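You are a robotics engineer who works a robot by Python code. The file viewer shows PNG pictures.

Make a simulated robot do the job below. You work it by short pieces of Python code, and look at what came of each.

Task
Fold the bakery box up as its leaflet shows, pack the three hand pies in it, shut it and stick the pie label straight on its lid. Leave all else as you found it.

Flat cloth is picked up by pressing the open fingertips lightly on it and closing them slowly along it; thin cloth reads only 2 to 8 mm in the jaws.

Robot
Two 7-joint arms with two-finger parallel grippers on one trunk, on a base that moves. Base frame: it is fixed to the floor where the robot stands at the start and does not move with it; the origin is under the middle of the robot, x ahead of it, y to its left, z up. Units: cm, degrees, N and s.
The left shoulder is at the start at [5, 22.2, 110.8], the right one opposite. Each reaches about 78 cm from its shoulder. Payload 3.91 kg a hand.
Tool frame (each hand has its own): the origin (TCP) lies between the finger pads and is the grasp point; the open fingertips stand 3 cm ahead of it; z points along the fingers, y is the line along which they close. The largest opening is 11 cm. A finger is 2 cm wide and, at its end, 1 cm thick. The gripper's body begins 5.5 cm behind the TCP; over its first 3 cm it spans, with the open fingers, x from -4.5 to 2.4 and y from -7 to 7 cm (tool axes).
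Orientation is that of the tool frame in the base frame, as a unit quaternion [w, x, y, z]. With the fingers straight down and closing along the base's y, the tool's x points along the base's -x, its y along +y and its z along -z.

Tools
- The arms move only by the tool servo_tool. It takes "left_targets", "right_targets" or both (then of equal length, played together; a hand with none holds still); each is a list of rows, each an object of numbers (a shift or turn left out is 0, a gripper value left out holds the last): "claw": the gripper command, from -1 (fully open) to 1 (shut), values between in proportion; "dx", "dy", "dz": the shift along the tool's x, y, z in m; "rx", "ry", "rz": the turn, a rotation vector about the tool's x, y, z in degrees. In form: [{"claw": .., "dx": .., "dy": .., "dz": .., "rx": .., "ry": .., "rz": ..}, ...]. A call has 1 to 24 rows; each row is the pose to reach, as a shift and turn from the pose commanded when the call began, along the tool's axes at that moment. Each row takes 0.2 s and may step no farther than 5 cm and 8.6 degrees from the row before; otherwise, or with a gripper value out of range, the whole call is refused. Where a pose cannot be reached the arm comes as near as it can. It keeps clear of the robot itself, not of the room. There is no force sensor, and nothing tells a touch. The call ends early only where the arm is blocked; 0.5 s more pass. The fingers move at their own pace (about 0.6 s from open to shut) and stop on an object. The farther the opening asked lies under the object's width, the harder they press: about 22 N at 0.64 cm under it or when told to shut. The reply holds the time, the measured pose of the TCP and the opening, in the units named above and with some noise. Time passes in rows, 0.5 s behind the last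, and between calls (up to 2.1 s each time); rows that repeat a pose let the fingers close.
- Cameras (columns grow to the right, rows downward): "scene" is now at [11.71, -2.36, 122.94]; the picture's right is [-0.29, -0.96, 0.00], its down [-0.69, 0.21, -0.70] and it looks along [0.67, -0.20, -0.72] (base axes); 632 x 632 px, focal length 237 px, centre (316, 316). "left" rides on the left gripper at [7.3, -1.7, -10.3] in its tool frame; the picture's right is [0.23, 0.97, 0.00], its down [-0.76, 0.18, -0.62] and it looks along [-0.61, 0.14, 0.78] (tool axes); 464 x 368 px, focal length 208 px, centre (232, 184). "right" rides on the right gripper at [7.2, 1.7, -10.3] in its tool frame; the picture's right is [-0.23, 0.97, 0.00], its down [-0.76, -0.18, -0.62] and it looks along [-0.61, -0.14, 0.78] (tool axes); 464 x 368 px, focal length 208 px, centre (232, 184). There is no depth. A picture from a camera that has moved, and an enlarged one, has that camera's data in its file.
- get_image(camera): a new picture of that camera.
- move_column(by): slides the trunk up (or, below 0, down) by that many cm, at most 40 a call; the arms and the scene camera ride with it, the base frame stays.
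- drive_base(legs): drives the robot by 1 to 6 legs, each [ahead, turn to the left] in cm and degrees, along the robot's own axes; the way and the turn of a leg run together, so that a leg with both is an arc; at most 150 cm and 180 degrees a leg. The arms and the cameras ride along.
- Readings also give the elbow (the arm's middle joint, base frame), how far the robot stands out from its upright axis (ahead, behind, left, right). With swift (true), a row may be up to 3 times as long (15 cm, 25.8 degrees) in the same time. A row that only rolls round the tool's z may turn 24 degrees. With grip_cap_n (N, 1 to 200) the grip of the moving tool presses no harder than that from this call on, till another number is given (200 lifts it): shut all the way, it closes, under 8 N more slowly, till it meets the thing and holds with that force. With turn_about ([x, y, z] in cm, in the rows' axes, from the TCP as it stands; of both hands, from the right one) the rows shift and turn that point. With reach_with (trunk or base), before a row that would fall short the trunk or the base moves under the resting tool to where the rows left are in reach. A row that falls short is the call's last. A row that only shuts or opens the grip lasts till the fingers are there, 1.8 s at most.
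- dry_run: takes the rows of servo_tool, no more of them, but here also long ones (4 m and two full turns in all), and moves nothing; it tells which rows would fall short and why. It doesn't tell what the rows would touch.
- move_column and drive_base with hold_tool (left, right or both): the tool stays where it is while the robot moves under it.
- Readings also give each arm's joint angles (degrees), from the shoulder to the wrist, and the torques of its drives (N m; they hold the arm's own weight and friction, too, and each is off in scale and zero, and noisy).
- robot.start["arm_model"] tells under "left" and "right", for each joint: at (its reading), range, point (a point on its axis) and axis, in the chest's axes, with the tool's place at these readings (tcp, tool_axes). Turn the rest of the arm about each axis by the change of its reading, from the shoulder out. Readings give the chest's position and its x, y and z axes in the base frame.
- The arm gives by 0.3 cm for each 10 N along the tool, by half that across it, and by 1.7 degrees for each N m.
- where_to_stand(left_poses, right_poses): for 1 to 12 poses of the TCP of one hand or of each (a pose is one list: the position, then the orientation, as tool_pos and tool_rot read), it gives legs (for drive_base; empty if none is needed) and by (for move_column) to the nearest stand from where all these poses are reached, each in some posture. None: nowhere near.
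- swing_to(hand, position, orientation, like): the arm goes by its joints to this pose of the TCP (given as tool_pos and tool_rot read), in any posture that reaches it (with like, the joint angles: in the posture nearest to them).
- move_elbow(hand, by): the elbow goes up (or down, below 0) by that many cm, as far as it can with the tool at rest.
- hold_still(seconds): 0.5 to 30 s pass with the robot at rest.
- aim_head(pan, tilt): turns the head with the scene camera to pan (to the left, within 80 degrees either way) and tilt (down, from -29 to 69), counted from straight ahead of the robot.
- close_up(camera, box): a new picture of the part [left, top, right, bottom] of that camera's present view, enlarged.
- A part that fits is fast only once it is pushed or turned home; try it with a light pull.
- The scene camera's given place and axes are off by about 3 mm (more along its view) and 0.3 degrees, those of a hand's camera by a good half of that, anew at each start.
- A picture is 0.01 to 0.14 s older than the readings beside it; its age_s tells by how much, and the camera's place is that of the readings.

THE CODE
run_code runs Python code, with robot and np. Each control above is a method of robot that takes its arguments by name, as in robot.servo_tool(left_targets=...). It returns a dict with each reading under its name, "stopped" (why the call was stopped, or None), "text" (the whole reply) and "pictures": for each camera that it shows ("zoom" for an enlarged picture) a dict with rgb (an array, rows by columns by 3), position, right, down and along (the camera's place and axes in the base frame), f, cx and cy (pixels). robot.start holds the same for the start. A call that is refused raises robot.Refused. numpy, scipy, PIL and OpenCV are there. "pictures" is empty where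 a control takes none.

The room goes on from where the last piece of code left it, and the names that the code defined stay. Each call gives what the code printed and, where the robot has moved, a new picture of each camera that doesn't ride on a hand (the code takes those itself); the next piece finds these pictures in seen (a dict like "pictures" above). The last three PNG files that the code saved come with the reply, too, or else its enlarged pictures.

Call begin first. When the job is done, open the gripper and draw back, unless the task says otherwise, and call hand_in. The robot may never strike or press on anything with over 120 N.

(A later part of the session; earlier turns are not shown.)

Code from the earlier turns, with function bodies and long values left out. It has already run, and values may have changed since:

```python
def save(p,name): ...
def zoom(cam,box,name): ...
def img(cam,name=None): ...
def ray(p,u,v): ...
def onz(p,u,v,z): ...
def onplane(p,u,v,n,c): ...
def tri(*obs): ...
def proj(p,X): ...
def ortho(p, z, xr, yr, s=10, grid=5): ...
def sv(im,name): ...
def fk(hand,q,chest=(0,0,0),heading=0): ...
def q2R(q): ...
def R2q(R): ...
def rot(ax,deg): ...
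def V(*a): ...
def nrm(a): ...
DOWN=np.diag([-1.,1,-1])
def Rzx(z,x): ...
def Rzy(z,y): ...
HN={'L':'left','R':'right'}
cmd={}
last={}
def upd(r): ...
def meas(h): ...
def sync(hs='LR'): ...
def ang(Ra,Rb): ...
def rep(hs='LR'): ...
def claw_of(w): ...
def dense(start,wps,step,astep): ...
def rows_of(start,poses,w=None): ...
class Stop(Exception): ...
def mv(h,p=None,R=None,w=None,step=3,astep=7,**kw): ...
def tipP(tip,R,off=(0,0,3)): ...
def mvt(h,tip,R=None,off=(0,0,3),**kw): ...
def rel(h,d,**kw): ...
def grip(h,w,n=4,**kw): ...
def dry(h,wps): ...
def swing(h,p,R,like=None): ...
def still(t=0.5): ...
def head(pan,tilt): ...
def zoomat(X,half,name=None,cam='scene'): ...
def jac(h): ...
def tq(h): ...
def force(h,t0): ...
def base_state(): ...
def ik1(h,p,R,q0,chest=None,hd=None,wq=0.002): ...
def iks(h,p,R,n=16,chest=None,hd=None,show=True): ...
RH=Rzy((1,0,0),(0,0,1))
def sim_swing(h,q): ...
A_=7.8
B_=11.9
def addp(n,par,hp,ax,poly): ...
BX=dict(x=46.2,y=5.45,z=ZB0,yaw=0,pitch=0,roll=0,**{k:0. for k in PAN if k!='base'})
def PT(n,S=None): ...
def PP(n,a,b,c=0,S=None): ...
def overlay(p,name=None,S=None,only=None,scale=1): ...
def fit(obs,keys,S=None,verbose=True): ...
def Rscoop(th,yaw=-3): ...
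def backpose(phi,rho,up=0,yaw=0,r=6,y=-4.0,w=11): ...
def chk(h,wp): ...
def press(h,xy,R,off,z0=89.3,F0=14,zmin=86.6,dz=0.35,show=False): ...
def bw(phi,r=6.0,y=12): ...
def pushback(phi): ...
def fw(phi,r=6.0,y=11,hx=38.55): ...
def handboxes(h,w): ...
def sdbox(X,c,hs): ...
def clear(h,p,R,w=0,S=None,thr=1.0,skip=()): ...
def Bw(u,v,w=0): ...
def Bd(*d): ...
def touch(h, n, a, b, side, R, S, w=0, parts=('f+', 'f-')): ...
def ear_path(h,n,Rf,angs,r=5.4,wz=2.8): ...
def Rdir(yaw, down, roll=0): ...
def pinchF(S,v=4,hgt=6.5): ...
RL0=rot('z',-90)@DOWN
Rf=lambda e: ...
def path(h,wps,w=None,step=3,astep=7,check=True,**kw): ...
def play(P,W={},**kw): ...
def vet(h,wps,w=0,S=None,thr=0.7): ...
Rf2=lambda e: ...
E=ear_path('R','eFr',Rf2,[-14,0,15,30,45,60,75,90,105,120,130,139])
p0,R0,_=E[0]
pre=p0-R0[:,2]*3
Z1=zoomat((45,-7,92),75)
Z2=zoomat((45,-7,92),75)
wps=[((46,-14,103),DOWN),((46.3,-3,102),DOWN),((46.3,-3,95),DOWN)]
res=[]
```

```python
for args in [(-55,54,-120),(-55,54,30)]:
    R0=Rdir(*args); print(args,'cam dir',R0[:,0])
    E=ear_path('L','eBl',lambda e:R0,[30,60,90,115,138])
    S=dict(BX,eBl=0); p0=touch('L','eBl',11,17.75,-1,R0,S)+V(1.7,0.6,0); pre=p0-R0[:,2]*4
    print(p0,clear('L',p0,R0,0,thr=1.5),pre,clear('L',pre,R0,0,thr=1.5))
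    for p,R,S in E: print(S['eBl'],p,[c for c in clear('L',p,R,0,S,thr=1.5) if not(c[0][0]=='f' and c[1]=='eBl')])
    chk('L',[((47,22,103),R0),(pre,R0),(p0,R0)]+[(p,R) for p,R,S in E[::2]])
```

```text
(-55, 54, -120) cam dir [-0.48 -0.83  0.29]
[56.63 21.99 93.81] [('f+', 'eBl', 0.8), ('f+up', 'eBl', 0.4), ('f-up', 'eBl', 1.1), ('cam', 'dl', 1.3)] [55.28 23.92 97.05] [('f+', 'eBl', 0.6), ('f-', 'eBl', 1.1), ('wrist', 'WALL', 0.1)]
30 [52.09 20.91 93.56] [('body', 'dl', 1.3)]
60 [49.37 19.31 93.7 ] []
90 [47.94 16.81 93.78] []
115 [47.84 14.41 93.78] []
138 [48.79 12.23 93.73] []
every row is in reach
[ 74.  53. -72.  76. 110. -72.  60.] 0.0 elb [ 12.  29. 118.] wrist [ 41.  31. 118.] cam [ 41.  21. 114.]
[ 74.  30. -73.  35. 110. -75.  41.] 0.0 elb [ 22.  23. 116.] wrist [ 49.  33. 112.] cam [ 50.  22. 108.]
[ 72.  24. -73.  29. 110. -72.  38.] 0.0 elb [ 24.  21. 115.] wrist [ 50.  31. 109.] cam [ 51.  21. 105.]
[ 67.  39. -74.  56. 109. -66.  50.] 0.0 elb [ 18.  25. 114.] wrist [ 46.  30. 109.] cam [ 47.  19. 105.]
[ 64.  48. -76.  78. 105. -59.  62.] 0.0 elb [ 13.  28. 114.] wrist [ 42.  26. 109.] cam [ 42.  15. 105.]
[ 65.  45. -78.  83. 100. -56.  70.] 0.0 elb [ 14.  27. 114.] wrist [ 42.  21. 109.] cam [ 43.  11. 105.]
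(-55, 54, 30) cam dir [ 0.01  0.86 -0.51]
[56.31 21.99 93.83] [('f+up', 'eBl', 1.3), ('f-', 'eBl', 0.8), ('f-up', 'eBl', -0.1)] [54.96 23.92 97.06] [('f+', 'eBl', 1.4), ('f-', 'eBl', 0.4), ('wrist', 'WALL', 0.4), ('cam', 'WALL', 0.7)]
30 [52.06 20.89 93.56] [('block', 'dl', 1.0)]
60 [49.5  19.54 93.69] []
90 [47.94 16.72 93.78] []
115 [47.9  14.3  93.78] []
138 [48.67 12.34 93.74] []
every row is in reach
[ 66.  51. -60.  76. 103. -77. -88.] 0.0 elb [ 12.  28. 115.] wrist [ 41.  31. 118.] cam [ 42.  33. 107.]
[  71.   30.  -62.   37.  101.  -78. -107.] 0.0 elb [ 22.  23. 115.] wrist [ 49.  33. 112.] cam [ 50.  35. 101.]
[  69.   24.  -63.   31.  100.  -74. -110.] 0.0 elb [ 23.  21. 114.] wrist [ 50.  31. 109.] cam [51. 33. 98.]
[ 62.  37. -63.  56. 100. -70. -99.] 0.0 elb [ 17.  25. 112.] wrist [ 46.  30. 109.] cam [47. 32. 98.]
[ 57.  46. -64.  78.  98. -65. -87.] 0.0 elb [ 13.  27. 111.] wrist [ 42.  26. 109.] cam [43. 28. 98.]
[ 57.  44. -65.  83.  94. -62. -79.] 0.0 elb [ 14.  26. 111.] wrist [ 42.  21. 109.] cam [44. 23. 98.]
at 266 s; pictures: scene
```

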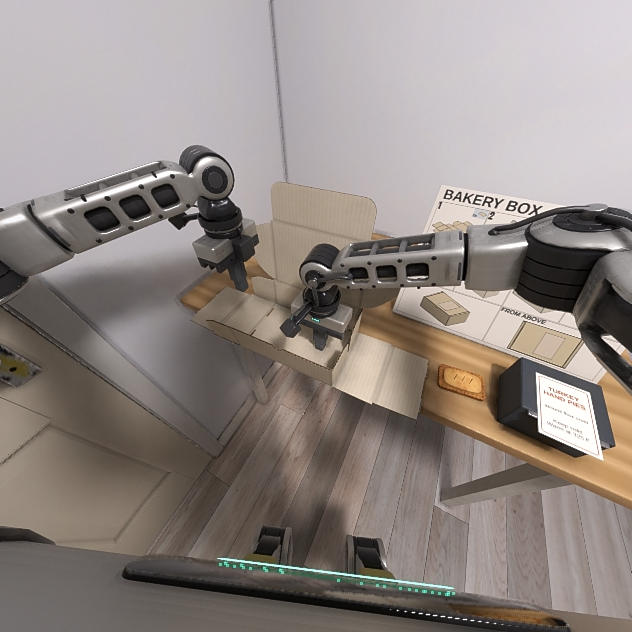

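```python
best=[]
for args in [(-55,54,30),(-50,55,30),(-45,55,30),(-45,52,30),(-40,52,30),(-50,55,15),(-45,55,45),(-50,55,-120),(-40,50,-120)]:
  R0=Rdir(*args)
  for ty in (20,20.7,21.4):
    t1=V(58.3,ty,91.3); t2=V(58.3,ty+0.6,95.8); t3=V(51,ty+0.6,96.5)
    P=dense((tipP(t3,R0),R0),[(tipP(t2,R0),R0),(tipP(t1,R0),R0)],0.8,5)
    cs=[c for p,R in P for c in clear('L',p,R,0,thr=3) if c[1] not in('table','Sl','Pl','Il')]
    f=lambda k: min([c[2] for c in cs if k(c)]+[3])
    print(args,ty,'ear',f(lambda c:c[1]=='eBl'),'dl',f(lambda c:c[1]=='dl'),'wall',f(lambda c:c[1]=='WALL'))
```

```text
(-55, 54, 30) 20 ear 0.6 dl 0.2 wall 3
(-55, 54, 30) 20.7 ear 0.9 dl 0.9 wall 1.6
(-55, 54, 30) 21.4 ear 1.2 dl 1.5 wall 0.9
(-50, 55, 30) 20 ear 0.6 dl -0.1 wall 3
(-50, 55, 30) 20.7 ear 0.8 dl 0.5 wall 3
(-50, 55, 30) 21.4 ear 1.0 dl 1.1 wall 1.7
(-45, 55, 30) 20 ear 0.4 dl -0.4 wall 3
(-45, 55, 30) 20.7 ear 0.6 dl 0.2 wall 3
(-45, 55, 30) 21.4 ear 0.9 dl 0.8 wall 3
(-45, 52, 30) 20 ear 0.3 dl 0.0 wall 3
(-45, 52, 30) 20.7 ear 0.5 dl 0.6 wall 3
(-45, 52, 30) 21.4 ear 0.8 dl 1.3 wall 1.5
(-40, 52, 30) 20 ear 0.1 dl -0.2 wall 3
(-40, 52, 30) 20.7 ear 0.4 dl 0.3 wall 3
(-40, 52, 30) 21.4 ear 0.7 dl 1.0 wall 3
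(-50, 55, 15) 20 ear 0.5 dl -0.4 wall 3
(-50, 55, 15) 20.7 ear 0.8 dl 0.2 wall 1.9
(-50, 55, 15) 21.4 ear 1.2 dl 0.8 wall 1.2
(-45, 55, 45) 20 ear 0.3 dl -0.5 wall 3
(-45, 55, 45) 20.7 ear 0.4 dl 0.2 wall 3
(-45, 55, 45) 21.4 ear 0.8 dl 0.8 wall 2.0
(-50, 55, -120) 20 ear 0.3 dl 0.4 wall 3
(-50, 55, -120) 20.7 ear 0.7 dl 0.4 wall 3
(-50, 55, -120) 21.4 ear 1.1 dl 0.7 wall 1.7
(-40, 50, -120) 20 ear -0.2 dl 1.1 wall 3
(-40, 50, -120) 20.7 ear 0.2 dl 1.1 wall 3
(-40, 50, -120) 21.4 ear 0.8 dl 1.3 wall 3
at 266 s; pictures: none, as the robot has not moved
```

```python
R0=Rdir(-45,54,30)
wps=[((46,19,103),R0),(tipP((51,21.9,96.5),R0),R0),(tipP((58.3,21.9,95.8),R0),R0),(tipP((58.3,21.3,91.3),R0),R0)]
print(vet('L',wps,thr=0.5))
path('L',wps[:2]); rep('L'); path('L',wps[2:],step=1.5); rep('L')
Z1=zoomat((52,18,94),70); overlay(Z1,'z1.png')
E=ear_path('L','eBl',lambda e:R0,[30,45,60,75,90,105,120,130,140])
path('L',[(tipP((56.8,19.8,91.2),R0),R0)]+[(p,R) for p,R,S in E],step=1); rep()
Z1=zoomat((50,14,92),70); overlay(Z1,'z2.png',E[-1][2])
path('L',[(p,R) for p,R,S in ear_path('L','eBl',lambda e:R0,[120,100,80,70])],step=1.2); rel('L',(-1,2,8)); rep('L')
Z2=zoomat((48,12,92),70); overlay(Z2,'z3.png',dict(BX,eBl=95));
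```

```text
True
L tcp [49.84 23.1  99.14] err [ 0.09 -0.05  0.21] ang 0.2 w 0.02 elb [13.44, 27.85, 113.83] q [63, 48, -61, 72, 98, -69, -83]
L tcp [57.16 22.49 93.77] err [ 0.11 -0.06  0.04] ang 0.2 w 0.02 elb [21.6, 22.13, 112.7] q [67, 29, -63, 41, 98, -68, -96]
L tcp [48.68 12.27 93.85] err [0.12 0.31 0.12] ang 0.3 w 0.02 elb [12.63, 27.07, 111.32] q [58, 47, -69, 90, 88, -56, -63]
R tcp [46.4  -3.03 91.31] err [ 0.1  -0.03  0.61] ang 0.4 w 0.0 elb [47.49, -30.42, 119.37] q [86, 6, -108, 80, -90, 71, -84]
L tcp [ 47.68  20.71 101.72] err [ 0.08  0.1  -0.01] ang 0.2 w 0.02 elb [11.07, 28.82, 114.8] q [65, 54, -62, 84, 99, -69, -74]
at 279 s; pictures: scene, z1.png, z2.png, z3.png
```

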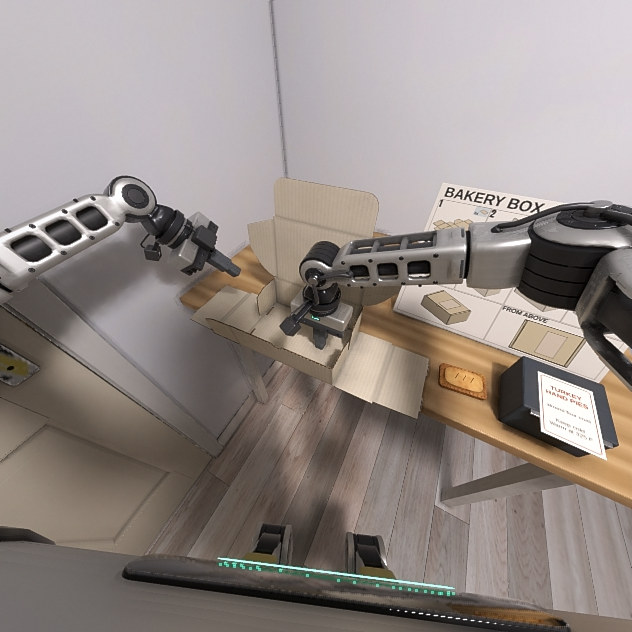

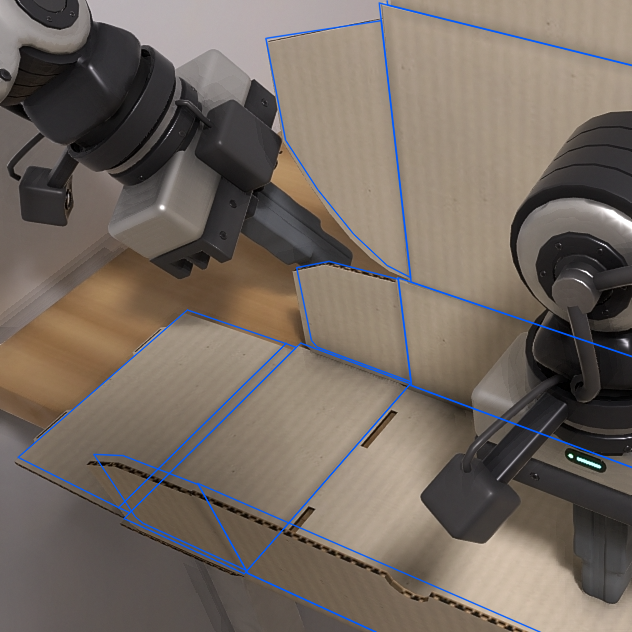

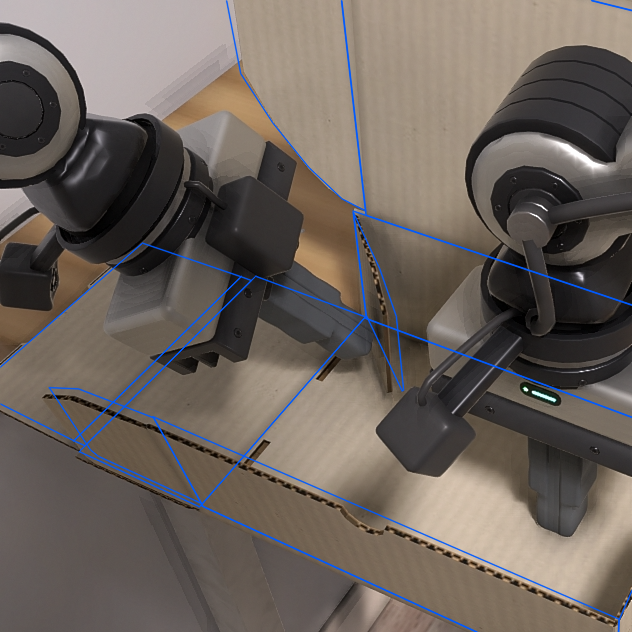

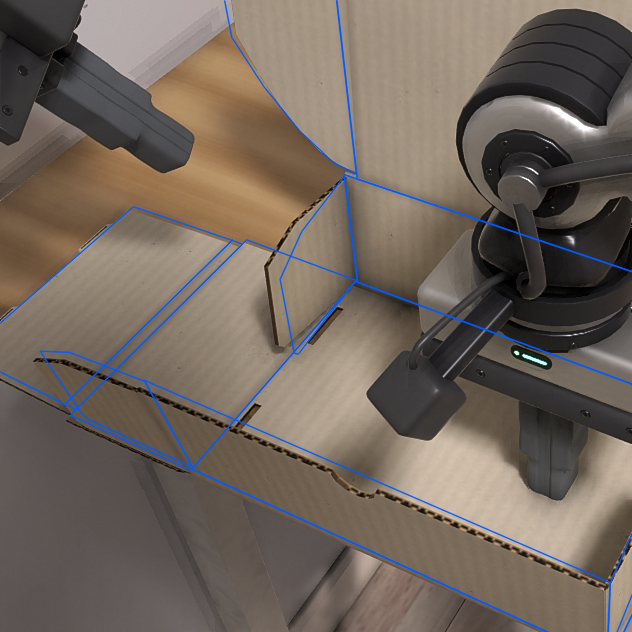

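```python
T=dict(BX,eBl=90); fit([(Z2,'eBl',(14,19.05),(270,265)),(Z2,'eBl',(8.5,19.05),(279,345))],['eBl'],T)
fit([(Z2,'eFl',(-14,19.05),(40,359)),(Z2,'F',(-15.8,-1.2),(377,490))],['F'],T)
E=ear_path('L','eBl',lambda e:R0,[75,90,105,120,135,148])
path('L',[(p,R) for p,R,S in E],step=1.5)
path('L',[(p,R) for p,R,S in ear_path('L','eBl',lambda e:R0,[125,100,80,70])],step=1.5); rel('L',(-1,1,8)); rep('L')
BX['eBl']=95
Z2=zoomat((48,12,92),70); overlay(Z2,'z1.png')
R0=Rdir(-45,75,30)
E=ear_path('L','eFl',lambda e:R0,[-16,0,15,30,45,60,75,90,105,120,135,145])
p0=E[0][0]; wps=[((42,19,103),R0),(p0+V(-1,1,8.5),R0),(p0,R0)]
print(vet('L',wps))
for p,R,S in E: print(S['eFl'],[c for c in clear('L',p,R,0,S) if not(c[0][0]=='f' and c[1]=='eFl')],end=' ')
chk('L',wps+[(p,R) for p,R,S in E[::3]])
```

```text
{'eBl': 87.28} res [-6.  9.  1.  3.]
{'F': 82.33} res [-4. -3.  2.  1.]
L tcp [ 47.73  19.72 101.88] err [0.13 0.11 0.15] ang 0.4 w 0.02 elb [11.12, 29.07, 114.71] q [64, 53, -62, 86, 98, -68, -72]
True
-16 [] 0 [] 15 [] 30 [] 45 [] 60 [] 75 [] 90 [] 105 [] 120 [] 135 [] 145 [] every row is in reach
[ 72.  55. -67.  98.  88. -86. -57.] 0.0 elb [ 11.  29. 117.] wrist [ 39.  22. 121.] cam [ 37.  27. 111.]
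[ 68.  72. -67. 112.  91. -81. -58.] 0.0 elb [  3.  31. 119.] wrist [ 31.  24. 121.] cam [ 29.  29. 110.]
[ 59.  67. -73. 109.  83. -70. -58.] 0.0 elb [  4.  30. 116.] wrist [ 32.  23. 112.] cam [ 30.  28. 102.]
[ 59.  67. -73. 109.  83. -70. -58.] 0.0 elb [  4.  30. 116.] wrist [ 32.  23. 112.] cam [ 30.  28. 102.]
[ 62.  60. -72. 100.  83. -73. -60.] 0.0 elb [  7.  30. 115.] wrist [ 36.  24. 112.] cam [ 34.  28. 102.]
[ 65.  52. -73.  96.  81. -75. -56.] 0.0 elb [ 11.  28. 114.] wrist [ 39.  21. 113.] cam [ 37.  25. 102.]
[ 65.  49. -74.  99.  78. -75. -49.] 0.0 elb [ 13.  28. 114.] wrist [ 40.  17. 113.] cam [ 38.  22. 103.]
at 285 s; pictures: scene, z1.png
```

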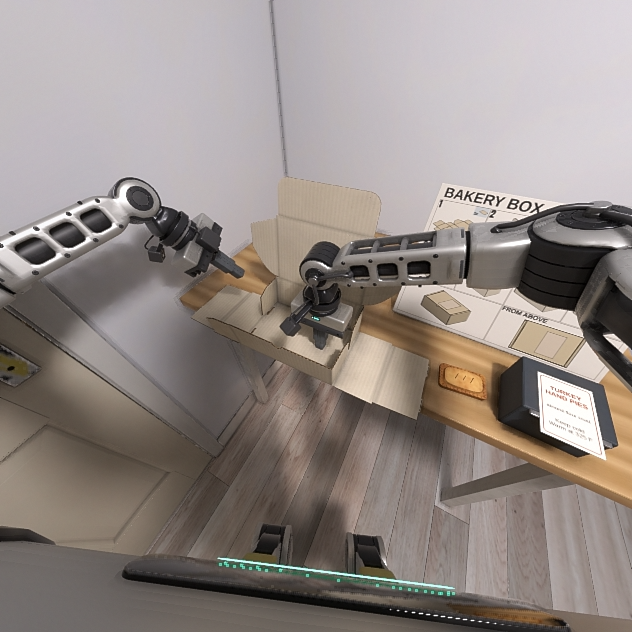

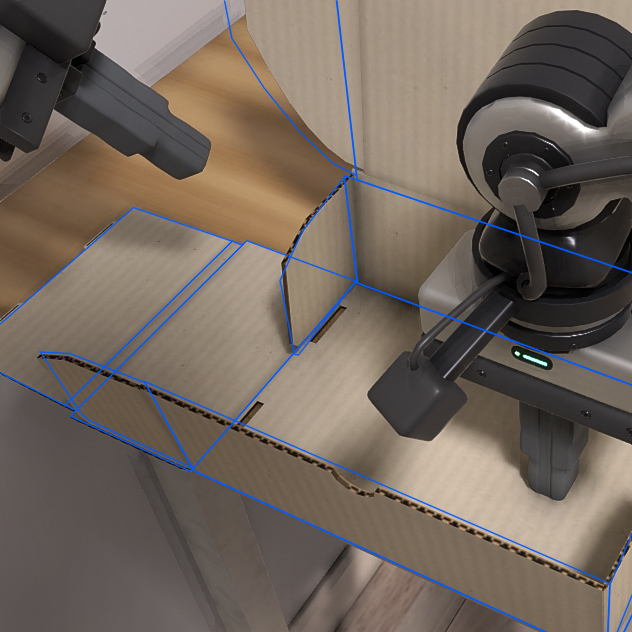

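```python
fit([(Z2,'base',(4.1,11.37),(330,325)),(Z2,'Il',(7.2,28.65),(134,208)),(Z2,'base',(-A_,B_),(192,468)),(Z2,'F',(-15.8,-11.75),(607,585)),(Z2,'F',(-15.8,-1.2),(378,489)),(Z2,'lid',(15.8,10.9),(365,171)),(Z2,'eBl',(14,19.05),(287,263))],['x','y','yaw','F','B','eBl'])
Rg=lambda e: rot('y',np.interp(e,[0,60],[12,3]))@rot('x',4)@rot('z',-60)@DOWN
E=ear_path('L','eFl',Rg,[-16,0,15,30,45,60,75,90,105,120,135,143])
p0,R0,_=E[0]; wps=[((42,18,103),R0),(p0+V(0,0,7.5),R0),(p0,R0)]
print(vet('L',wps))
for p,R,S in E: print(S['eFl'],[c for c in clear('L',p,R,0,S) if not(c[0][0]=='f' and c[1]=='eFl')],end=' ')
chk('L',wps+[(p,R) for p,R,S in E[::3]])
```

```text
{'x': 46.49, 'y': 2.27, 'yaw': 0.03, 'F': 83.14, 'B': 81.37, 'eBl': 95.77} res [-2. -1. -0. -1.  0.  0. -0.  2.  2. -1. -0.  1.  0. -0.]
  near [36.12 18.6  98.13] [('f+', 'eFl', 0.5)]
  near [36.12 18.6  96.63] [('f+', 'eFl', 0.2), ('f+up', 'eFl', -0.2)]
  near [36.12 18.6  95.13] [('f+', 'eFl', 0.4), ('f+up', 'eFl', -0.4), ('f-up', 'eFl', 0.7)]
  near [36.12 18.6  93.63] [('f+', 'eFl', 0.6), ('f+up', 'eFl', -0.6), ('f-up', 'eFl', 0.4)]
False
-16 [] 0 [] 15 [] 30 [] 45 [] 60 [] 75 [] 90 [] 105 [] 120 [] 135 [] 143 [] every row is in reach
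[  82.   40.  -79.   85.   84. -108.  -37.] 0.0 elb [ 19.  26. 119.] wrist [ 46.  17. 122.] cam [ 39.  23. 114.]
[  78.   51.  -79.  100.   85. -106.  -33.] 0.0 elb [ 14.  29. 118.] wrist [ 40.  17. 120.] cam [ 33.  23. 113.]
[ 71.  49. -83.  97.  78. -97. -34.] 0.0 elb [ 14.  28. 116.] wrist [ 40.  17. 112.] cam [ 33.  23. 105.]
[ 71.  49. -83.  97.  78. -97. -34.] 0.0 elb [ 14.  28. 116.] wrist [ 40.  17. 112.] cam [ 33.  23. 105.]
[ 72.  46. -82.  91.  77. -94. -37.] 0.0 elb [ 15.  27. 116.] wrist [ 43.  18. 113.] cam [ 36.  24. 105.]
[ 73.  41. -81.  89.  75. -92. -34.] 0.0 elb [ 18.  26. 115.] wrist [ 44.  15. 114.] cam [ 39.  21. 106.]
[ 73.  36. -82.  90.  74. -93. -28.] 0.0 elb [ 20.  25. 115.] wrist [ 45.  11. 114.] cam [ 39.  17. 106.]
at 285 s; pictures: scene
```

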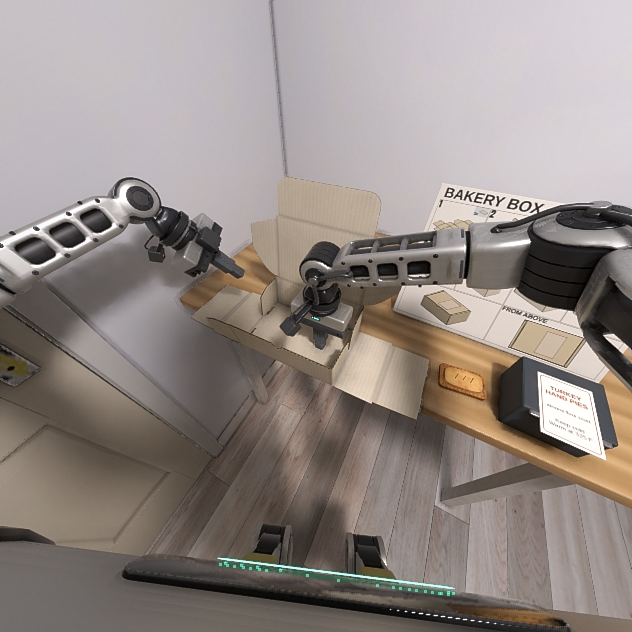

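```python
p0=p0+V(-1.4,0.6,0); wps=[((42,18,103),R0),(p0+V(0,0,7.5),R0),(p0,R0)]
print(vet('L',wps,thr=0.4))
path('L',wps); rep('L')
path('L',[(p,R) for p,R,S in E[1:]],step=1); rep()
Z1=zoomat((44,12,92),70); overlay(Z1,'z1.png',E[-1][2])
path('L',[(p,R) for p,R,S in ear_path('L','eFl',Rg,[120,100,80,70])],step=1.2); rel('L',(2,1,9)); rep('L')
Z2=zoomat((45,10,92),80); overlay(Z2,'z2.png',dict(BX,eFl=95)); overlay(img('left'),'z3.png',dict(BX,eFl=95),scale=2);
```

```text
True
L tcp [34.69 19.43 93.66] err [-0.03  0.23  0.03] ang 0.1 w 0.02 elb [12.48, 28.92, 117.05] q [74, 52, -88, 100, 80, -94, -34]
L tcp [42.88 10.46 94.61] err [0.02 0.11 0.05] ang 0.2 w 0.02 elb [20.01, 25.0, 115.89] q [76, 36, -87, 95, 77, -90, -23]
R tcp [46.45 -3.04 91.31] err [ 0.15 -0.04  0.61] ang 0.3 w 0.0 elb [47.71, -30.56, 119.31] q [86, 6, -108, 80, -90, 72, -84]
L tcp [ 45.19  18.03 103.54] err [ 0.14  0.01 -0.05] ang 0.2 w 0.02 elb [19.18, 26.08, 120.54] q [86, 40, -83, 85, 84, -99, -37]
at 296 s; pictures: scene, z1.png, z2.png, z3.png
```

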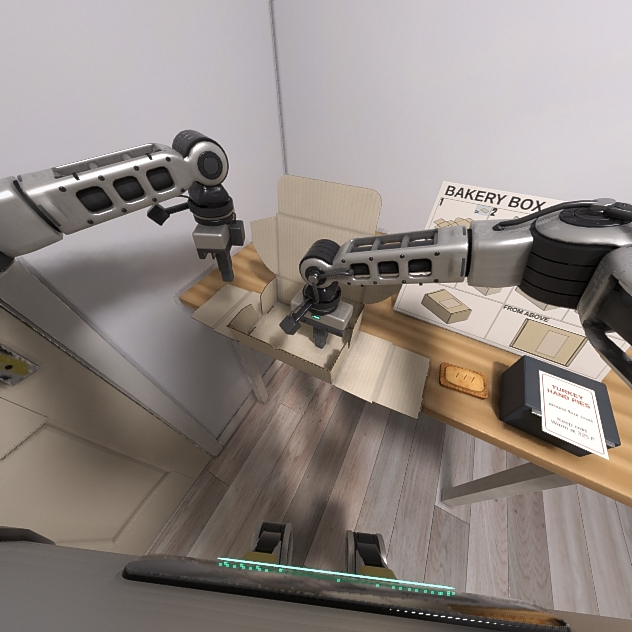

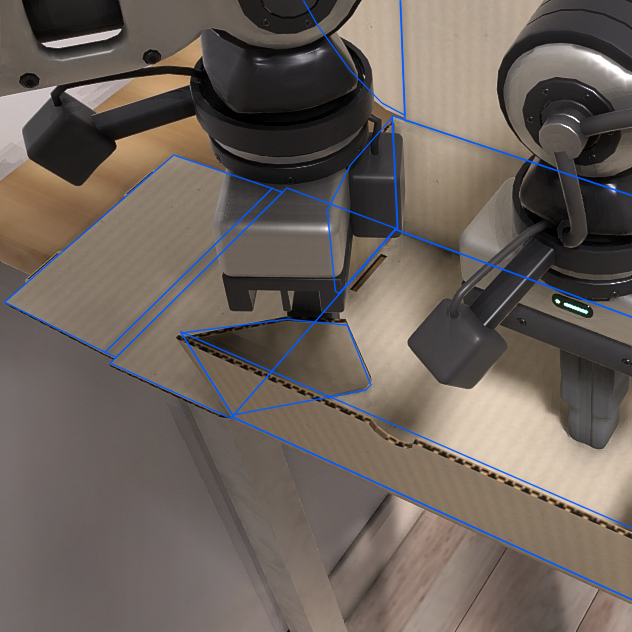

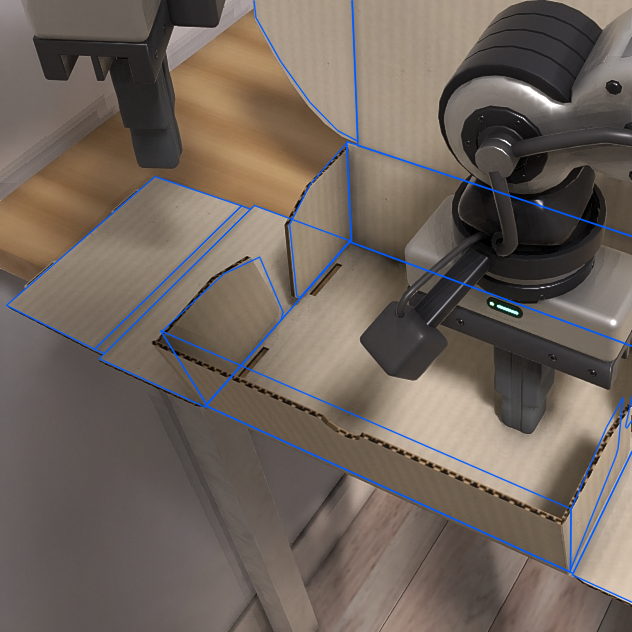

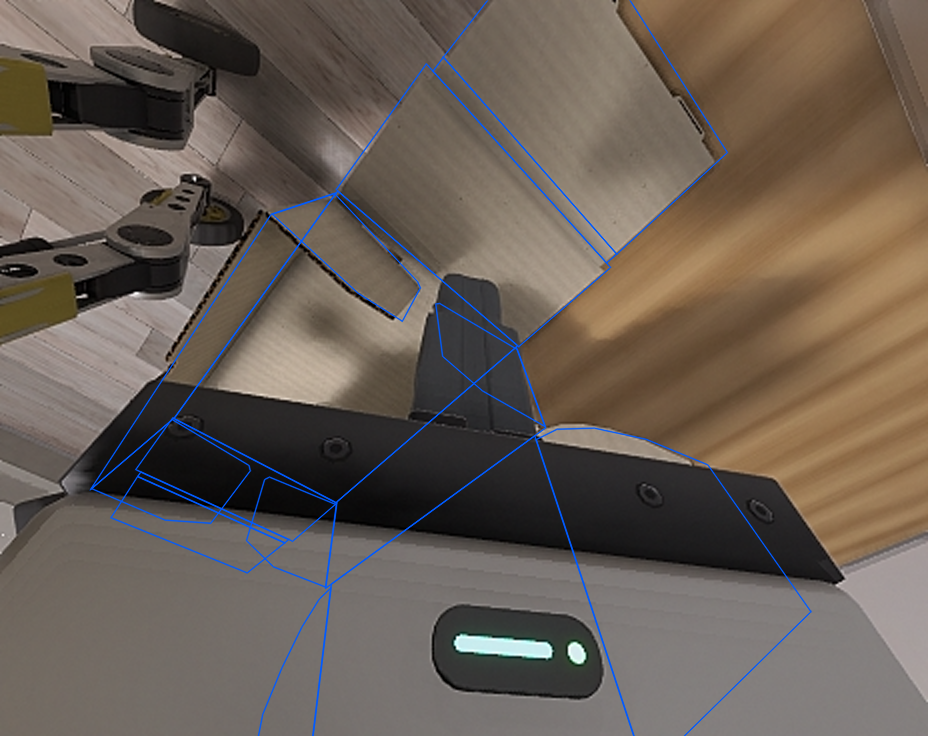

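```python
BX.update(eFl=95); fit([(Z2,'F',(-15.8,-11.75),(563,517)),(Z2,'F',(-15.8,11.75),(156,342)),(Z2,'eFl',(-14,19.05),(250,258))],['F','eFl'])
def side_arc(c,al,r,u,gap):
    s=1 if c=='l' else -1; S=dict(BX); S['S'+c]=al
    return PP('S'+c,u,s*(B_+r),-0.3-gap,S),S
Rl=rot('y',12)@RH
E=[]
for al,u in [(-14,-5.6),(0,-5.6),(15,-5.6),(30,-4.8),(45,-4.2),(60,-4.2),(75,-4.2),(88,-4.2)]:
    a=np.radians(al); c,S=side_arc('l',al,6.3,u,1.0*(abs(np.sin(a))+abs(np.cos(a)))+0.25*np.cos(a)); E.append((tipP(c,Rl),Rl,S))
    print(al,E[-1][0],clear('L',E[-1][0],Rl,0,S if al>=0 else BX,thr=0.8))
p0=E[0][0]+V(0,0,-0.8)
wps=[((42,12,104),RL0),((42,8,104),rot('y',60)@RH),((42,8,105),rot('y',30)@RH),((36,10,104),Rl),((31,14,97),Rl),((32,20.5,90),Rl),(p0+V(-5,0,0.7),Rl),(p0,Rl)]
print(vet('L',wps)); chk('L',wps+[(p,R) for p,R,S in E[::2]])
```

```text
{'F': 79.09, 'eFl': 93.77} res [ 3.  3. -2. -3.  1. -2.]
-14 [37.94 19.85 85.67] []
0 [37.94 20.47 87.34] [('f+', 'Sl', -0.1), ('f+up', 'Sl', -0.4), ('f-', 'Sl', 0.8), ('f-up', 'Sl', 0.7), ('f+', 'Pl', 0.7), ('f+up', 'Pl', 0.8)]
15 [37.94 20.71 88.82] [('f+', 'Sl', -0.1), ('f+up', 'Sl', -0.4), ('f-', 'Sl', 0.8), ('f-up', 'Sl', 0.7), ('f+', 'Pl', 0.6), ('f+up', 'Pl', 0.3)]
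30 [38.74 20.56 90.41] [('f+', 'Sl', -0.0), ('f+up', 'Sl', -0.5), ('f-', 'Sl', 0.7), ('f-up', 'Sl', 0.5), ('f+up', 'Pl', 0.3)]
45 [39.34 19.96 92.01] [('f+', 'Sl', 0.1), ('f+up', 'Sl', -0.4), ('f-', 'Sl', 0.6), ('f-up', 'Sl', 0.3), ('f+up', 'Pl', 0.3)]
60 [39.35 18.87 93.45] [('f+', 'Sl', -0.1), ('f+up', 'Sl', -0.4), ('f-', 'Sl', 0.4), ('f-up', 'Sl', 0.2), ('f+up', 'Pl', 0.2)]
75 [39.35 17.33 94.57] [('f+', 'Sl', 0.1), ('f+up', 'Sl', -0.2), ('f-', 'Sl', 0.2), ('f-up', 'Sl', 0.1), ('f+', 'Pl', 0.6), ('f+up', 'Pl', -0.1), ('f+up', 'Il', 0.7)]
88 [39.35 15.73 95.14] [('f+up', 'F', 0.6), ('f-up', 'F', 0.6), ('f+', 'eFl', 0.6), ('f+up', 'eFl', 0.4), ('f-', 'eFl', 0.6), ('f-up', 'eFl', 0.4), ('f+', 'Sl', 0.0), ('f+up', 'Sl', -0.0), ('f-', 'Sl', 0.0), ('f-up', 'Sl', 0.0), ('f+', 'Pl', 0.4), ('f+up', 'Pl', -0.0), ('f+up', 'Il', 0.5)]
True
every row is in reach
[ 85.  43. -81. 100.  87. -96. -54.] 0.0 elb [ 18.  27. 120.] wrist [ 42.  12. 123.] cam [ 40.  19. 114.]
[ 77.  52. -78. 125.  61. -77. -38.] 0.0 elb [ 13.  29. 118.] wrist [ 33.   8. 120.] cam [ 35.  15. 112.]
[ 61.  62. -77. 138.  18. -59. -22.] 0.0 elb [  7.  30. 114.] wrist [ 26.   8. 115.] cam [ 32.  15. 109.]
[ 41.  77. -80. 142. -37. -45.  10.] 0.79 elb [ -2.  30. 115.] wrist [ 18.  11. 107.] cam [ 26.  17. 104.]
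[ 31.  84. -88. 135. -66. -45.  34.] 0.0 elb [ -5.  29. 118.] wrist [ 12.  14. 101.] cam [21. 21. 97.]
[ 31.  79. -90. 113. -84. -42.  57.] 0.0 elb [ -4.  29. 115.] wrist [13. 20. 94.] cam [22. 28. 90.]
[ 29.  71. -91. 105. -87. -45.  58.] 0.0 elb [ -2.  29. 112.] wrist [14. 20. 90.] cam [23. 27. 86.]
[ 33.  64. -89.  98. -83. -40.  57.] 0.0 elb [  1.  28. 109.] wrist [19. 20. 89.] cam [28. 27. 85.]
[ 34.  65. -89. 100. -82. -39.  56.] 0.0 elb [  1.  28. 110.] wrist [19. 20. 90.] cam [28. 27. 86.]
[ 36.  70. -87. 105. -78. -36.  54.] 0.0 elb [ -1.  29. 112.] wrist [19. 21. 93.] cam [28. 28. 89.]
[ 39.  71. -86. 111. -69. -34.  46.] 0.0 elb [ -1.  29. 113.] wrist [21. 20. 96.] cam [29. 27. 92.]
[ 41.  72. -87. 118. -59. -36.  34.] 0.0 elb [ -1.  30. 114.] wrist [21. 17. 99.] cam [29. 25. 95.]
at 296 s; pictures: scene
```

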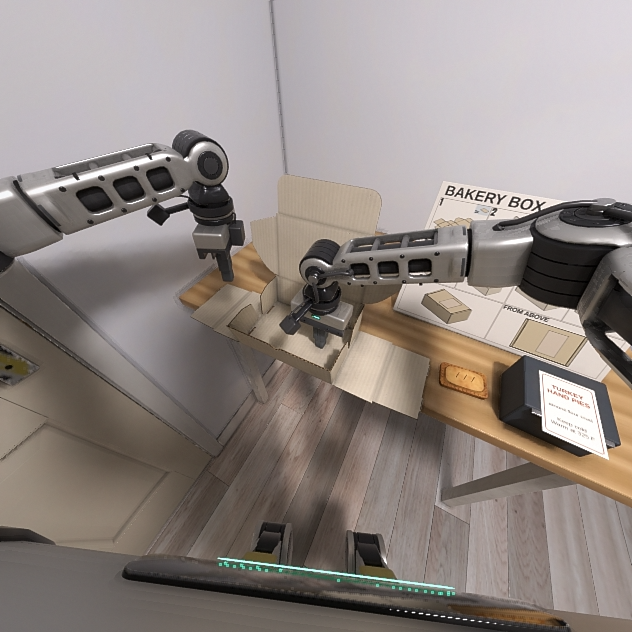

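```python
def safeL():
    e=last['left_elbow']
    if e[1]>30.5 or (e[1]>26 and e[2]<112): rep('L'); raise Stop('left elbow near wall')
def stepL(wps,**kw):
    for w_ in wps:
        path('L',[w_],**kw); print(np.round(w_[0],1),'elb',last['left_elbow']); safeL()
stepL([((43,13,105),RL0),((38,11,105),rot('y',70)@RH)])
upd(robot.move_elbow(hand='left',by=-6)); rep('L')
```

```text
[ 43  13 105] elb [17.95, 27.01, 120.45]
[ 38  11 105] elb [9.95, 29.93, 119.71]
L tcp [ 38.05  11.07 104.99] err [ 0.05  0.07 -0.01] ang 0.3 w 0.02 elb [10.78, 28.54, 113.53] q [61, 53, -54, 126, 69, -94, -49]
at 300 s; pictures: scene
```

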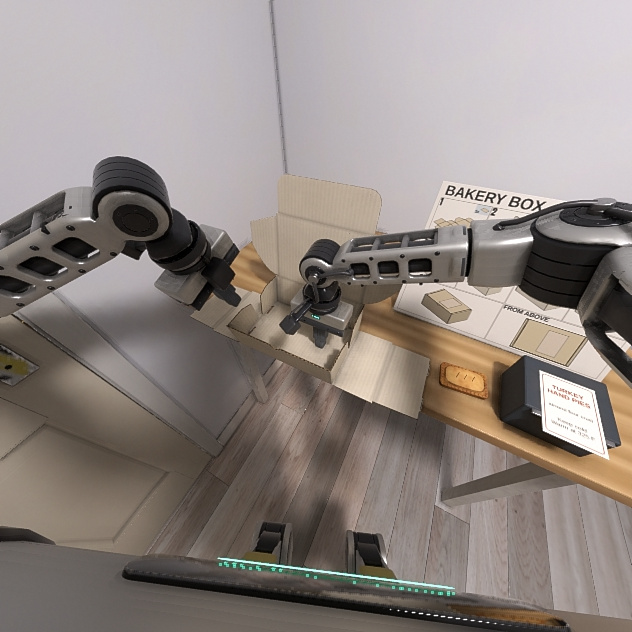

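```python
path('L',[((40,9,104),rot('y',50)@RH)]); rep('L')
upd(robot.move_elbow(hand='left',by=-16)); rep('L')
stepL([((39,10,104),rot('y',25)@RH),((36,11,102),Rl),((31,14,96),Rl),((32,20,89),Rl),(p0+V(-5,0,0.7),Rl)]); rep('L')
path('L',[(p0,Rl)],step=1.5); rep('L')
Z2=zoomat((42,18,90),80); overlay(Z2,'z1.png'); overlay(img('left'),'z2.png',scale=2);
```

```text
L tcp [ 40.1    9.04 104.02] err [0.1  0.04 0.02] ang 0.1 w 0.02 elb [7.95, 28.97, 111.64] q [52, 56, -55, 134, 47, -78, -42]
L tcp [ 40.11   9.07 104.02] err [0.11 0.07 0.02] ang 0.1 w 0.02 elb [11.02, 12.54, 95.29] q [20, 16, -12, 134, 26, -107, -81]
[ 39  10 104] elb [-0.02, 9.58, 93.41]
[ 36  11 102] elb [-9.0, 7.22, 95.11]
[31 14 96] elb [-15.95, 11.09, 101.48]
[32 20 89] elb [-12.99, 19.71, 104.79]
[32.9 19.9 85.6] elb [-10.85, 19.12, 103.22]
L tcp [33.01 19.77 85.53] err [ 0.07 -0.08 -0.04] ang 0.3 w 0.02 elb [-10.85, 19.12, 103.22] q [-24, 49, -16, 104, 47, 13, -99]
L tcp [38.1  19.75 85.01] err [ 0.16 -0.1   0.14] ang 0.3 w 0.02 elb [-7.11, 18.98, 100.15] q [-12, 44, -22, 98, 45, 8, -98]
at 310 s; pictures: scene, z1.png, z2.png
```

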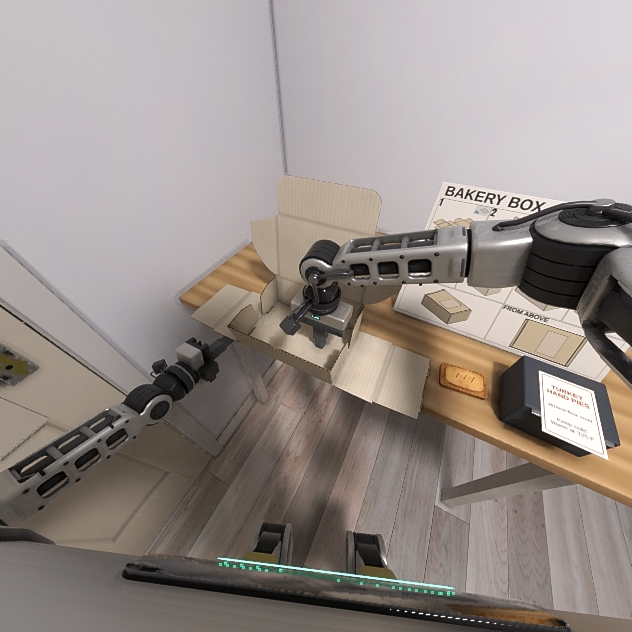

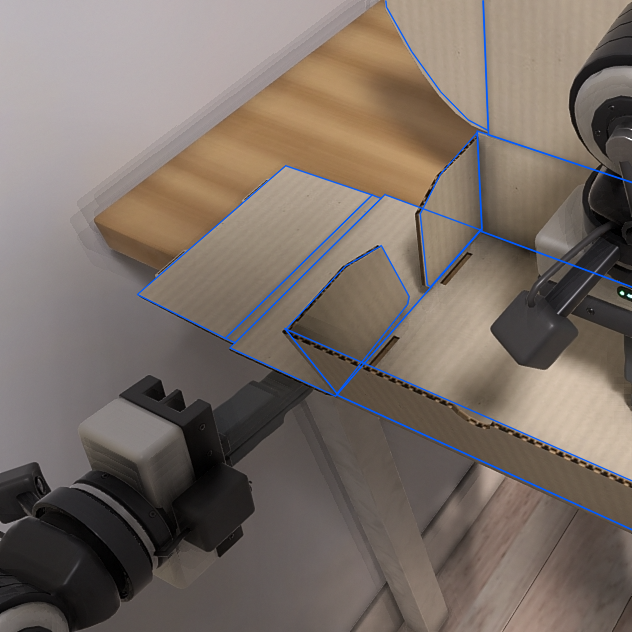

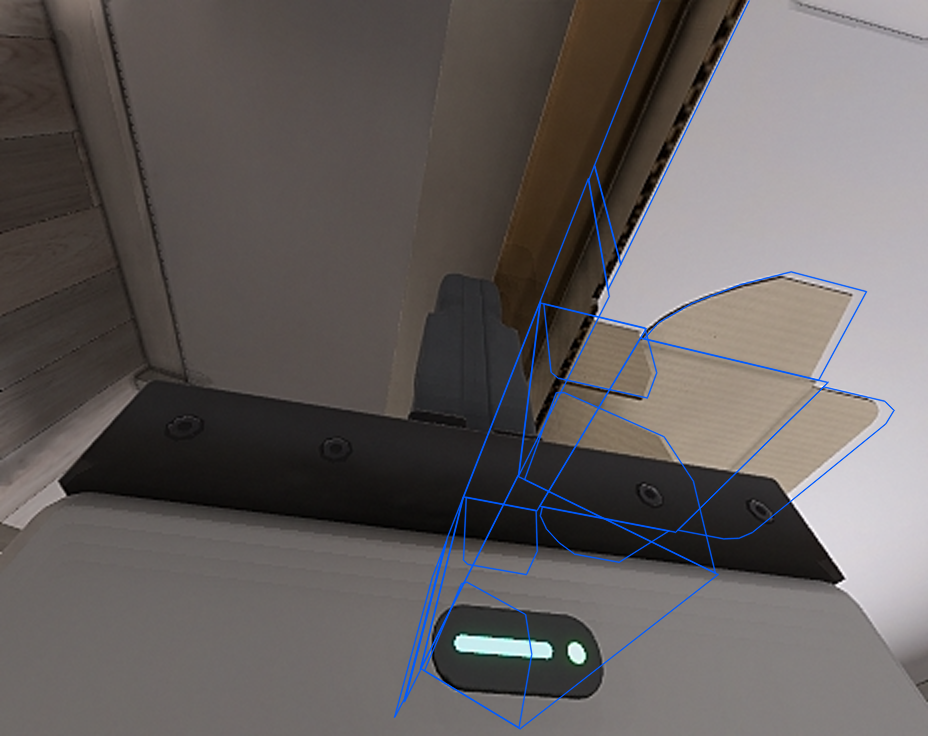

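```python
rel('R',(0,0,-0.35))
path('L',[(p,R) for p,R,S in E[1:]],step=1); rep()
Z1=zoomat((45,12,95),95); overlay(Z1,'z1.png',E[-1][2])
path('L',[(p,R) for p,R,S in E[6:2:-1]],step=1.5); rel('L',(-6,1,0)); rep('L')
Z2=zoomat((45,12,95),95); overlay(Z2,'z2.png',dict(BX,Sl=47));
```

```text
L tcp [39.35 15.83 95.34] err [0.  0.1 0.2] ang 0.3 w 0.02 elb [-7.67, 12.7, 96.64] q [-17, 30, -3, 121, 39, -21, -101]
R tcp [46.54 -2.8  91.28] err [0.24 0.2  0.93] ang 0.7 w 0.0 elb [47.42, -30.3, 119.14] q [86, 6, -107, 80, -91, 71, -84]
L tcp [32.66 21.62 90.3 ] err [-0.08  0.06 -0.11] ang 0.3 w 0.02 elb [-12.17, 21.1, 105.68] q [-30, 55, -7, 112, 58, 8, -104]
at 317 s; pictures: scene, z1.png, z2.png
```

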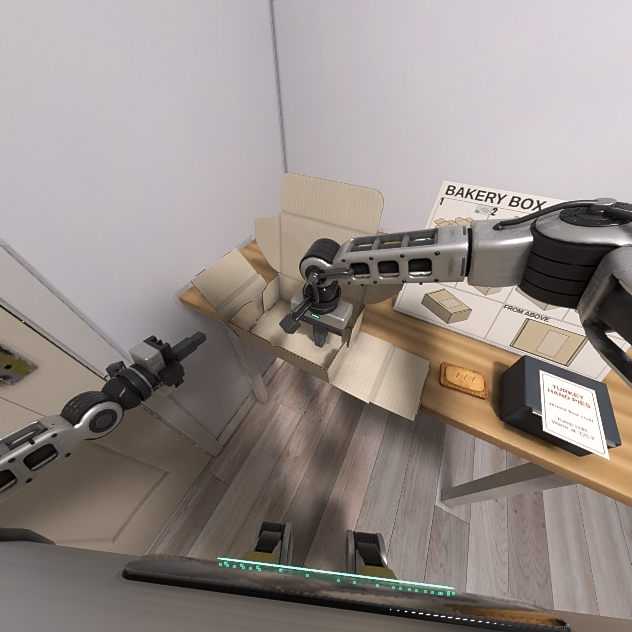

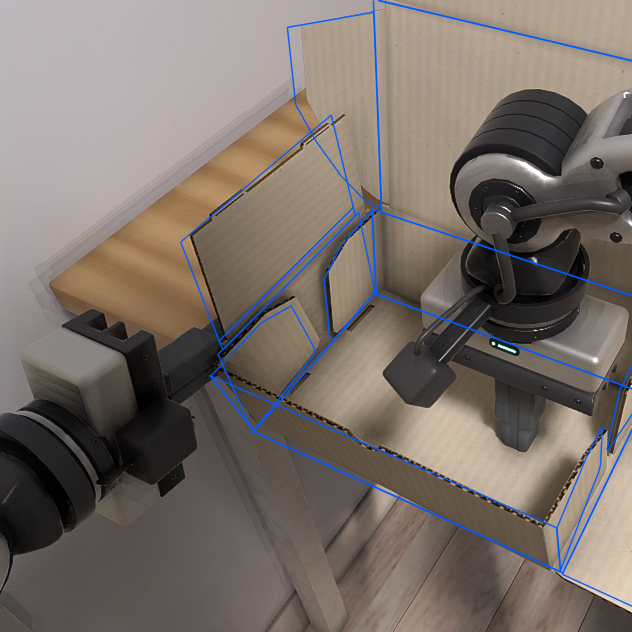

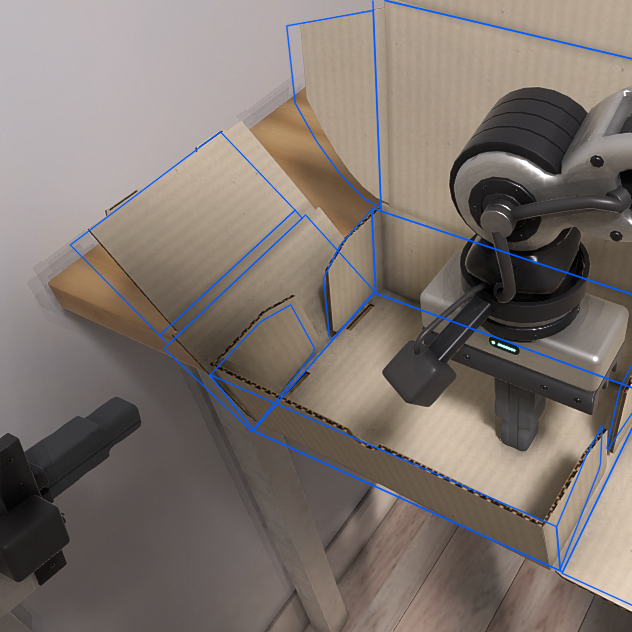

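```python
BX['Sl']=50
fit([(Z2,'base',(4.1,11.37),(360,317)),(Z2,'base',(-A_,-B_),(553,570)),(Z2,'F',(-15.8,-11.75),(543,521)),(Z2,'F',(-15.8,11.75),(213,363)),(Z2,'lid',(15.8,10.9),(388,202)),(Z2,'Il',(7.2,28.65),(242,121)),(Z2,'Il',(-7.2,28.65),(89,230)),(Z2,'dl',(28,18),(300,24))],['x','y','yaw','F','B','Sl'])
mvt('R',(46.3,-3,90),DOWN,step=1.5); tR=press('R',(46.5,1),DOWN,(0,0,3),F0=14); rep('R')
Rr=rot('z',-15)@rot('y',10)@RH
E=[]
for al,u in [(-16,-5.0),(0,-5.0),(15,-5.0),(30,-4.2),(45,-3.6),(60,-3.6),(75,-3.6),(85,-3.6)]:
    a=np.radians(al); c,S=side_arc('r',al,6.3,u,1.0*(abs(np.sin(a))+abs(np.cos(a)))+0.25*np.cos(a)+0.8*np.sin(a)); E.append((tipP(c,Rr),Rr,S))
    print(al,E[-1][0],clear('L',E[-1][0],Rr,0,S if al>=0 else BX,thr=0.3))
p0=E[0][0]+V(0,0,-0.6)
wps=[((29,10,87),Rl),((30,-5,86),Rr),(p0+V(-5,1,0.7),Rr),(p0,Rr)]
print(vet('L',wps)); chk('L',wps+[(p,R) for p,R,S in E[::2]+E[-1:]])
```

```text
{'x': 46.9, 'y': 2.43, 'yaw': -2.6, 'F': 79.2, 'B': 82.2, 'Sl': 49.65} res [ 1. -0.  1.  0.  2.  3. -0. -2.  2.  4. -3. -2. -3. -4. -1. -3.]
press z 87.35 err [-0.1   0.03  0.98] F [  0.55   3.91 -17.48]
R tcp [46.4   1.03 91.33] err [-0.1   0.03  0.98] ang 0.3 w 0.0 elb [45.7, -26.61, 118.42] q [85, -2, -106, 68, -89, 73, -88]
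-16 [ 38.25 -14.09  85.56] []
0 [ 38.22 -14.76  87.24] [('f+', 'Sr', -0.1), ('f+up', 'Sr', -0.7)]
15 [ 38.21 -15.06  88.52] [('f+', 'Sr', 0.1), ('f+up', 'Sr', -0.5)]
30 [ 39.01 -15.09  89.96] [('f+', 'Sr', 0.3), ('f+up', 'Sr', -0.5)]
45 [ 39.63 -14.72  91.51] [('f+', 'Sr', 0.3), ('f+up', 'Sr', -0.6), ('f-up', 'Sr', 0.2)]
60 [ 39.67 -13.83  93.  ] [('f+up', 'Sr', -0.5), ('f-up', 'Sr', 0.1)]
75 [ 39.73 -12.44  94.26] [('f+up', 'Sr', -0.3), ('f-up', 'Sr', -0.0), ('f+up', 'Pr', 0.1)]
85 [ 39.78 -11.27  94.88] [('f+up', 'Sr', -0.2), ('f-up', 'Sr', -0.1), ('f+up', 'Pr', -0.1)]
True
left hand would fall short: row 3, 4, 5, 6, 7, 8, 9 (row 3: the arm would meet the robot's body; short by 8.5 cm and 0.0 degrees; another posture of the arm reaches the last pose; with reach_with the robot looks for a place from which the rows are in reach)
[ -40.   33.  -10.  120.   47.    6. -118.] 0.0 elb [-17.  11. 101.] wrist [10. 10. 91.] cam [19. 17. 87.]
[ -33.   28.  -31.  118.   39.    5. -125.] 0.0 elb [-14.   8.  98.] wrist [12. -0. 89.] cam [22.  5. 86.]
[ -32.   10.  -35.  112.   31.   -0. -132.] 0.0 elb [-12.  -1.  96.] wrist [15. -8. 89.] cam [25. -3. 86.]
[ -25.    3.  -34.  105.   31.   -4. -133.] 0.0 elb [-7. -3. 94.] wrist [20. -9. 88.] cam [30. -4. 85.]
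[ -25.    2.  -34.  106.   30.   -5. -133.] 0.0 elb [-8. -3. 94.] wrist [20. -9. 89.] cam [30. -4. 86.]
[ -29.   -2.  -33.  112.   26.  -11. -134.] 0.0 elb [-8. -6. 95.] wrist [ 20. -10.  92.] cam [30. -5. 89.]
[ -29.   -7.  -31.  116.   23.  -18. -134.] 0.0 elb [-7. -8. 95.] wrist [ 22. -10.  95.] cam [31. -5. 92.]
[ -29.   -7.  -29.  122.   23.  -25. -132.] 0.0 elb [-7. -8. 95.] wrist [22. -8. 98.] cam [32. -3. 94.]
[ -28.   -6.  -27.  124.   24.  -27. -131.] 0.0 elb [-7. -7. 95.] wrist [22. -6. 98.] cam [32. -2. 95.]
at 321 s; pictures: scene
```

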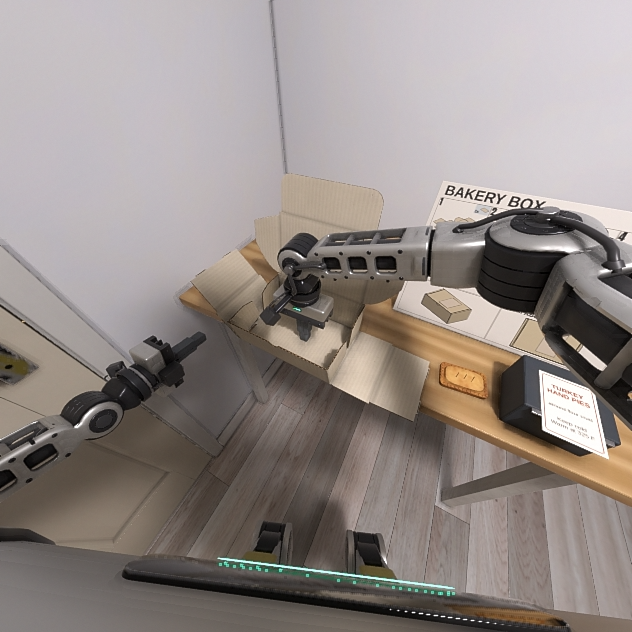

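```python
for yw in (-28,-38):
    Rr=rot('z',yw)@rot('y',10)@RH; E=[]
    for al,u in [(-16,-5.3),(0,-5.3),(15,-5.3),(30,-5.0),(45,-5.0),(60,-5.0),(75,-5.0),(85,-5.0)]:
        a=np.radians(al); c,S=side_arc('r',al,6.0,u,1.0*(abs(np.sin(a))+abs(np.cos(a)))+0.25*np.cos(a)+(2.9*np.tan(np.radians(-yw-2))+0.3)*np.sin(a)); E.append((tipP(c,Rr),Rr,S))
        print(al,E[-1][0],clear('L',E[-1][0],Rr,0,S if al>=0 else BX,thr=0.3))
    p0=E[0][0]+V(0,0,-0.6)
    wps=[((30,10,87),Rl),((31,-3,86),Rr),(p0+V(-5,3,0.7),Rr),(p0,Rr)]
    print(vet('L',wps)); dry('L',wps+[(p,R) for p,R,S in E[::2]+E[-1:]])
```

```text
-16 [ 38.21 -13.23  85.88] []
0 [ 38.18 -13.83  87.24] [('f+', 'Sr', -0.1), ('f+up', 'Sr', -0.7)]
15 [ 38.16 -14.19  88.21] [('f+', 'Sr', 0.2), ('f+up', 'Sr', -0.5)]
30 [ 38.46 -14.4   89.42] [('f+up', 'Sr', -0.4)]
45 [ 38.46 -14.28  90.84] [('f+up', 'Sr', -0.2)]
60 [ 38.49 -13.68  92.35] [('f+up', 'Sr', -0.1)]
75 [ 38.54 -12.53  93.75] [('f+up', 'Sr', -0.0)]
85 [ 38.59 -11.47  94.5 ] [('f+up', 'eFr', 0.3), ('f+up', 'Sr', 0.1), ('f-up', 'Sr', 0.2)]
True
every row is in reach
-16 [ 38.49 -12.85  86.07] []
0 [ 38.46 -13.39  87.24] [('f+', 'Sr', -0.1), ('f+up', 'Sr', -0.8)]
15 [ 38.44 -13.81  88.04] [('f+', 'Sr', 0.3), ('f+up', 'Sr', -0.6)]
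30 [ 38.73 -14.15  89.12] [('f+up', 'Sr', -0.5)]
45 [ 38.73 -14.19  90.49] [('cam', 'F', 0.1), ('f+up', 'Sr', -0.4)]
60 [ 38.75 -13.76  92.05] [('cam', 'F', 0.1), ('f+up', 'Sr', -0.3), ('f-up', 'Sr', 0.3)]
75 [ 38.79 -12.74  93.57] [('cam', 'F', -0.3), ('f+up', 'Sr', -0.1), ('f-up', 'Sr', 0.2)]
85 [ 38.84 -11.72  94.44] [('f+up', 'F', -0.1), ('f-up', 'F', 0.0), ('cam', 'F', -0.2), ('f+up', 'eFr', -0.1), ('f-up', 'eFr', 0.0), ('f+up', 'Sr', 0.0), ('f-up', 'Sr', 0.1)]
True
every row is in reach
at 321 s; pictures: scene
```

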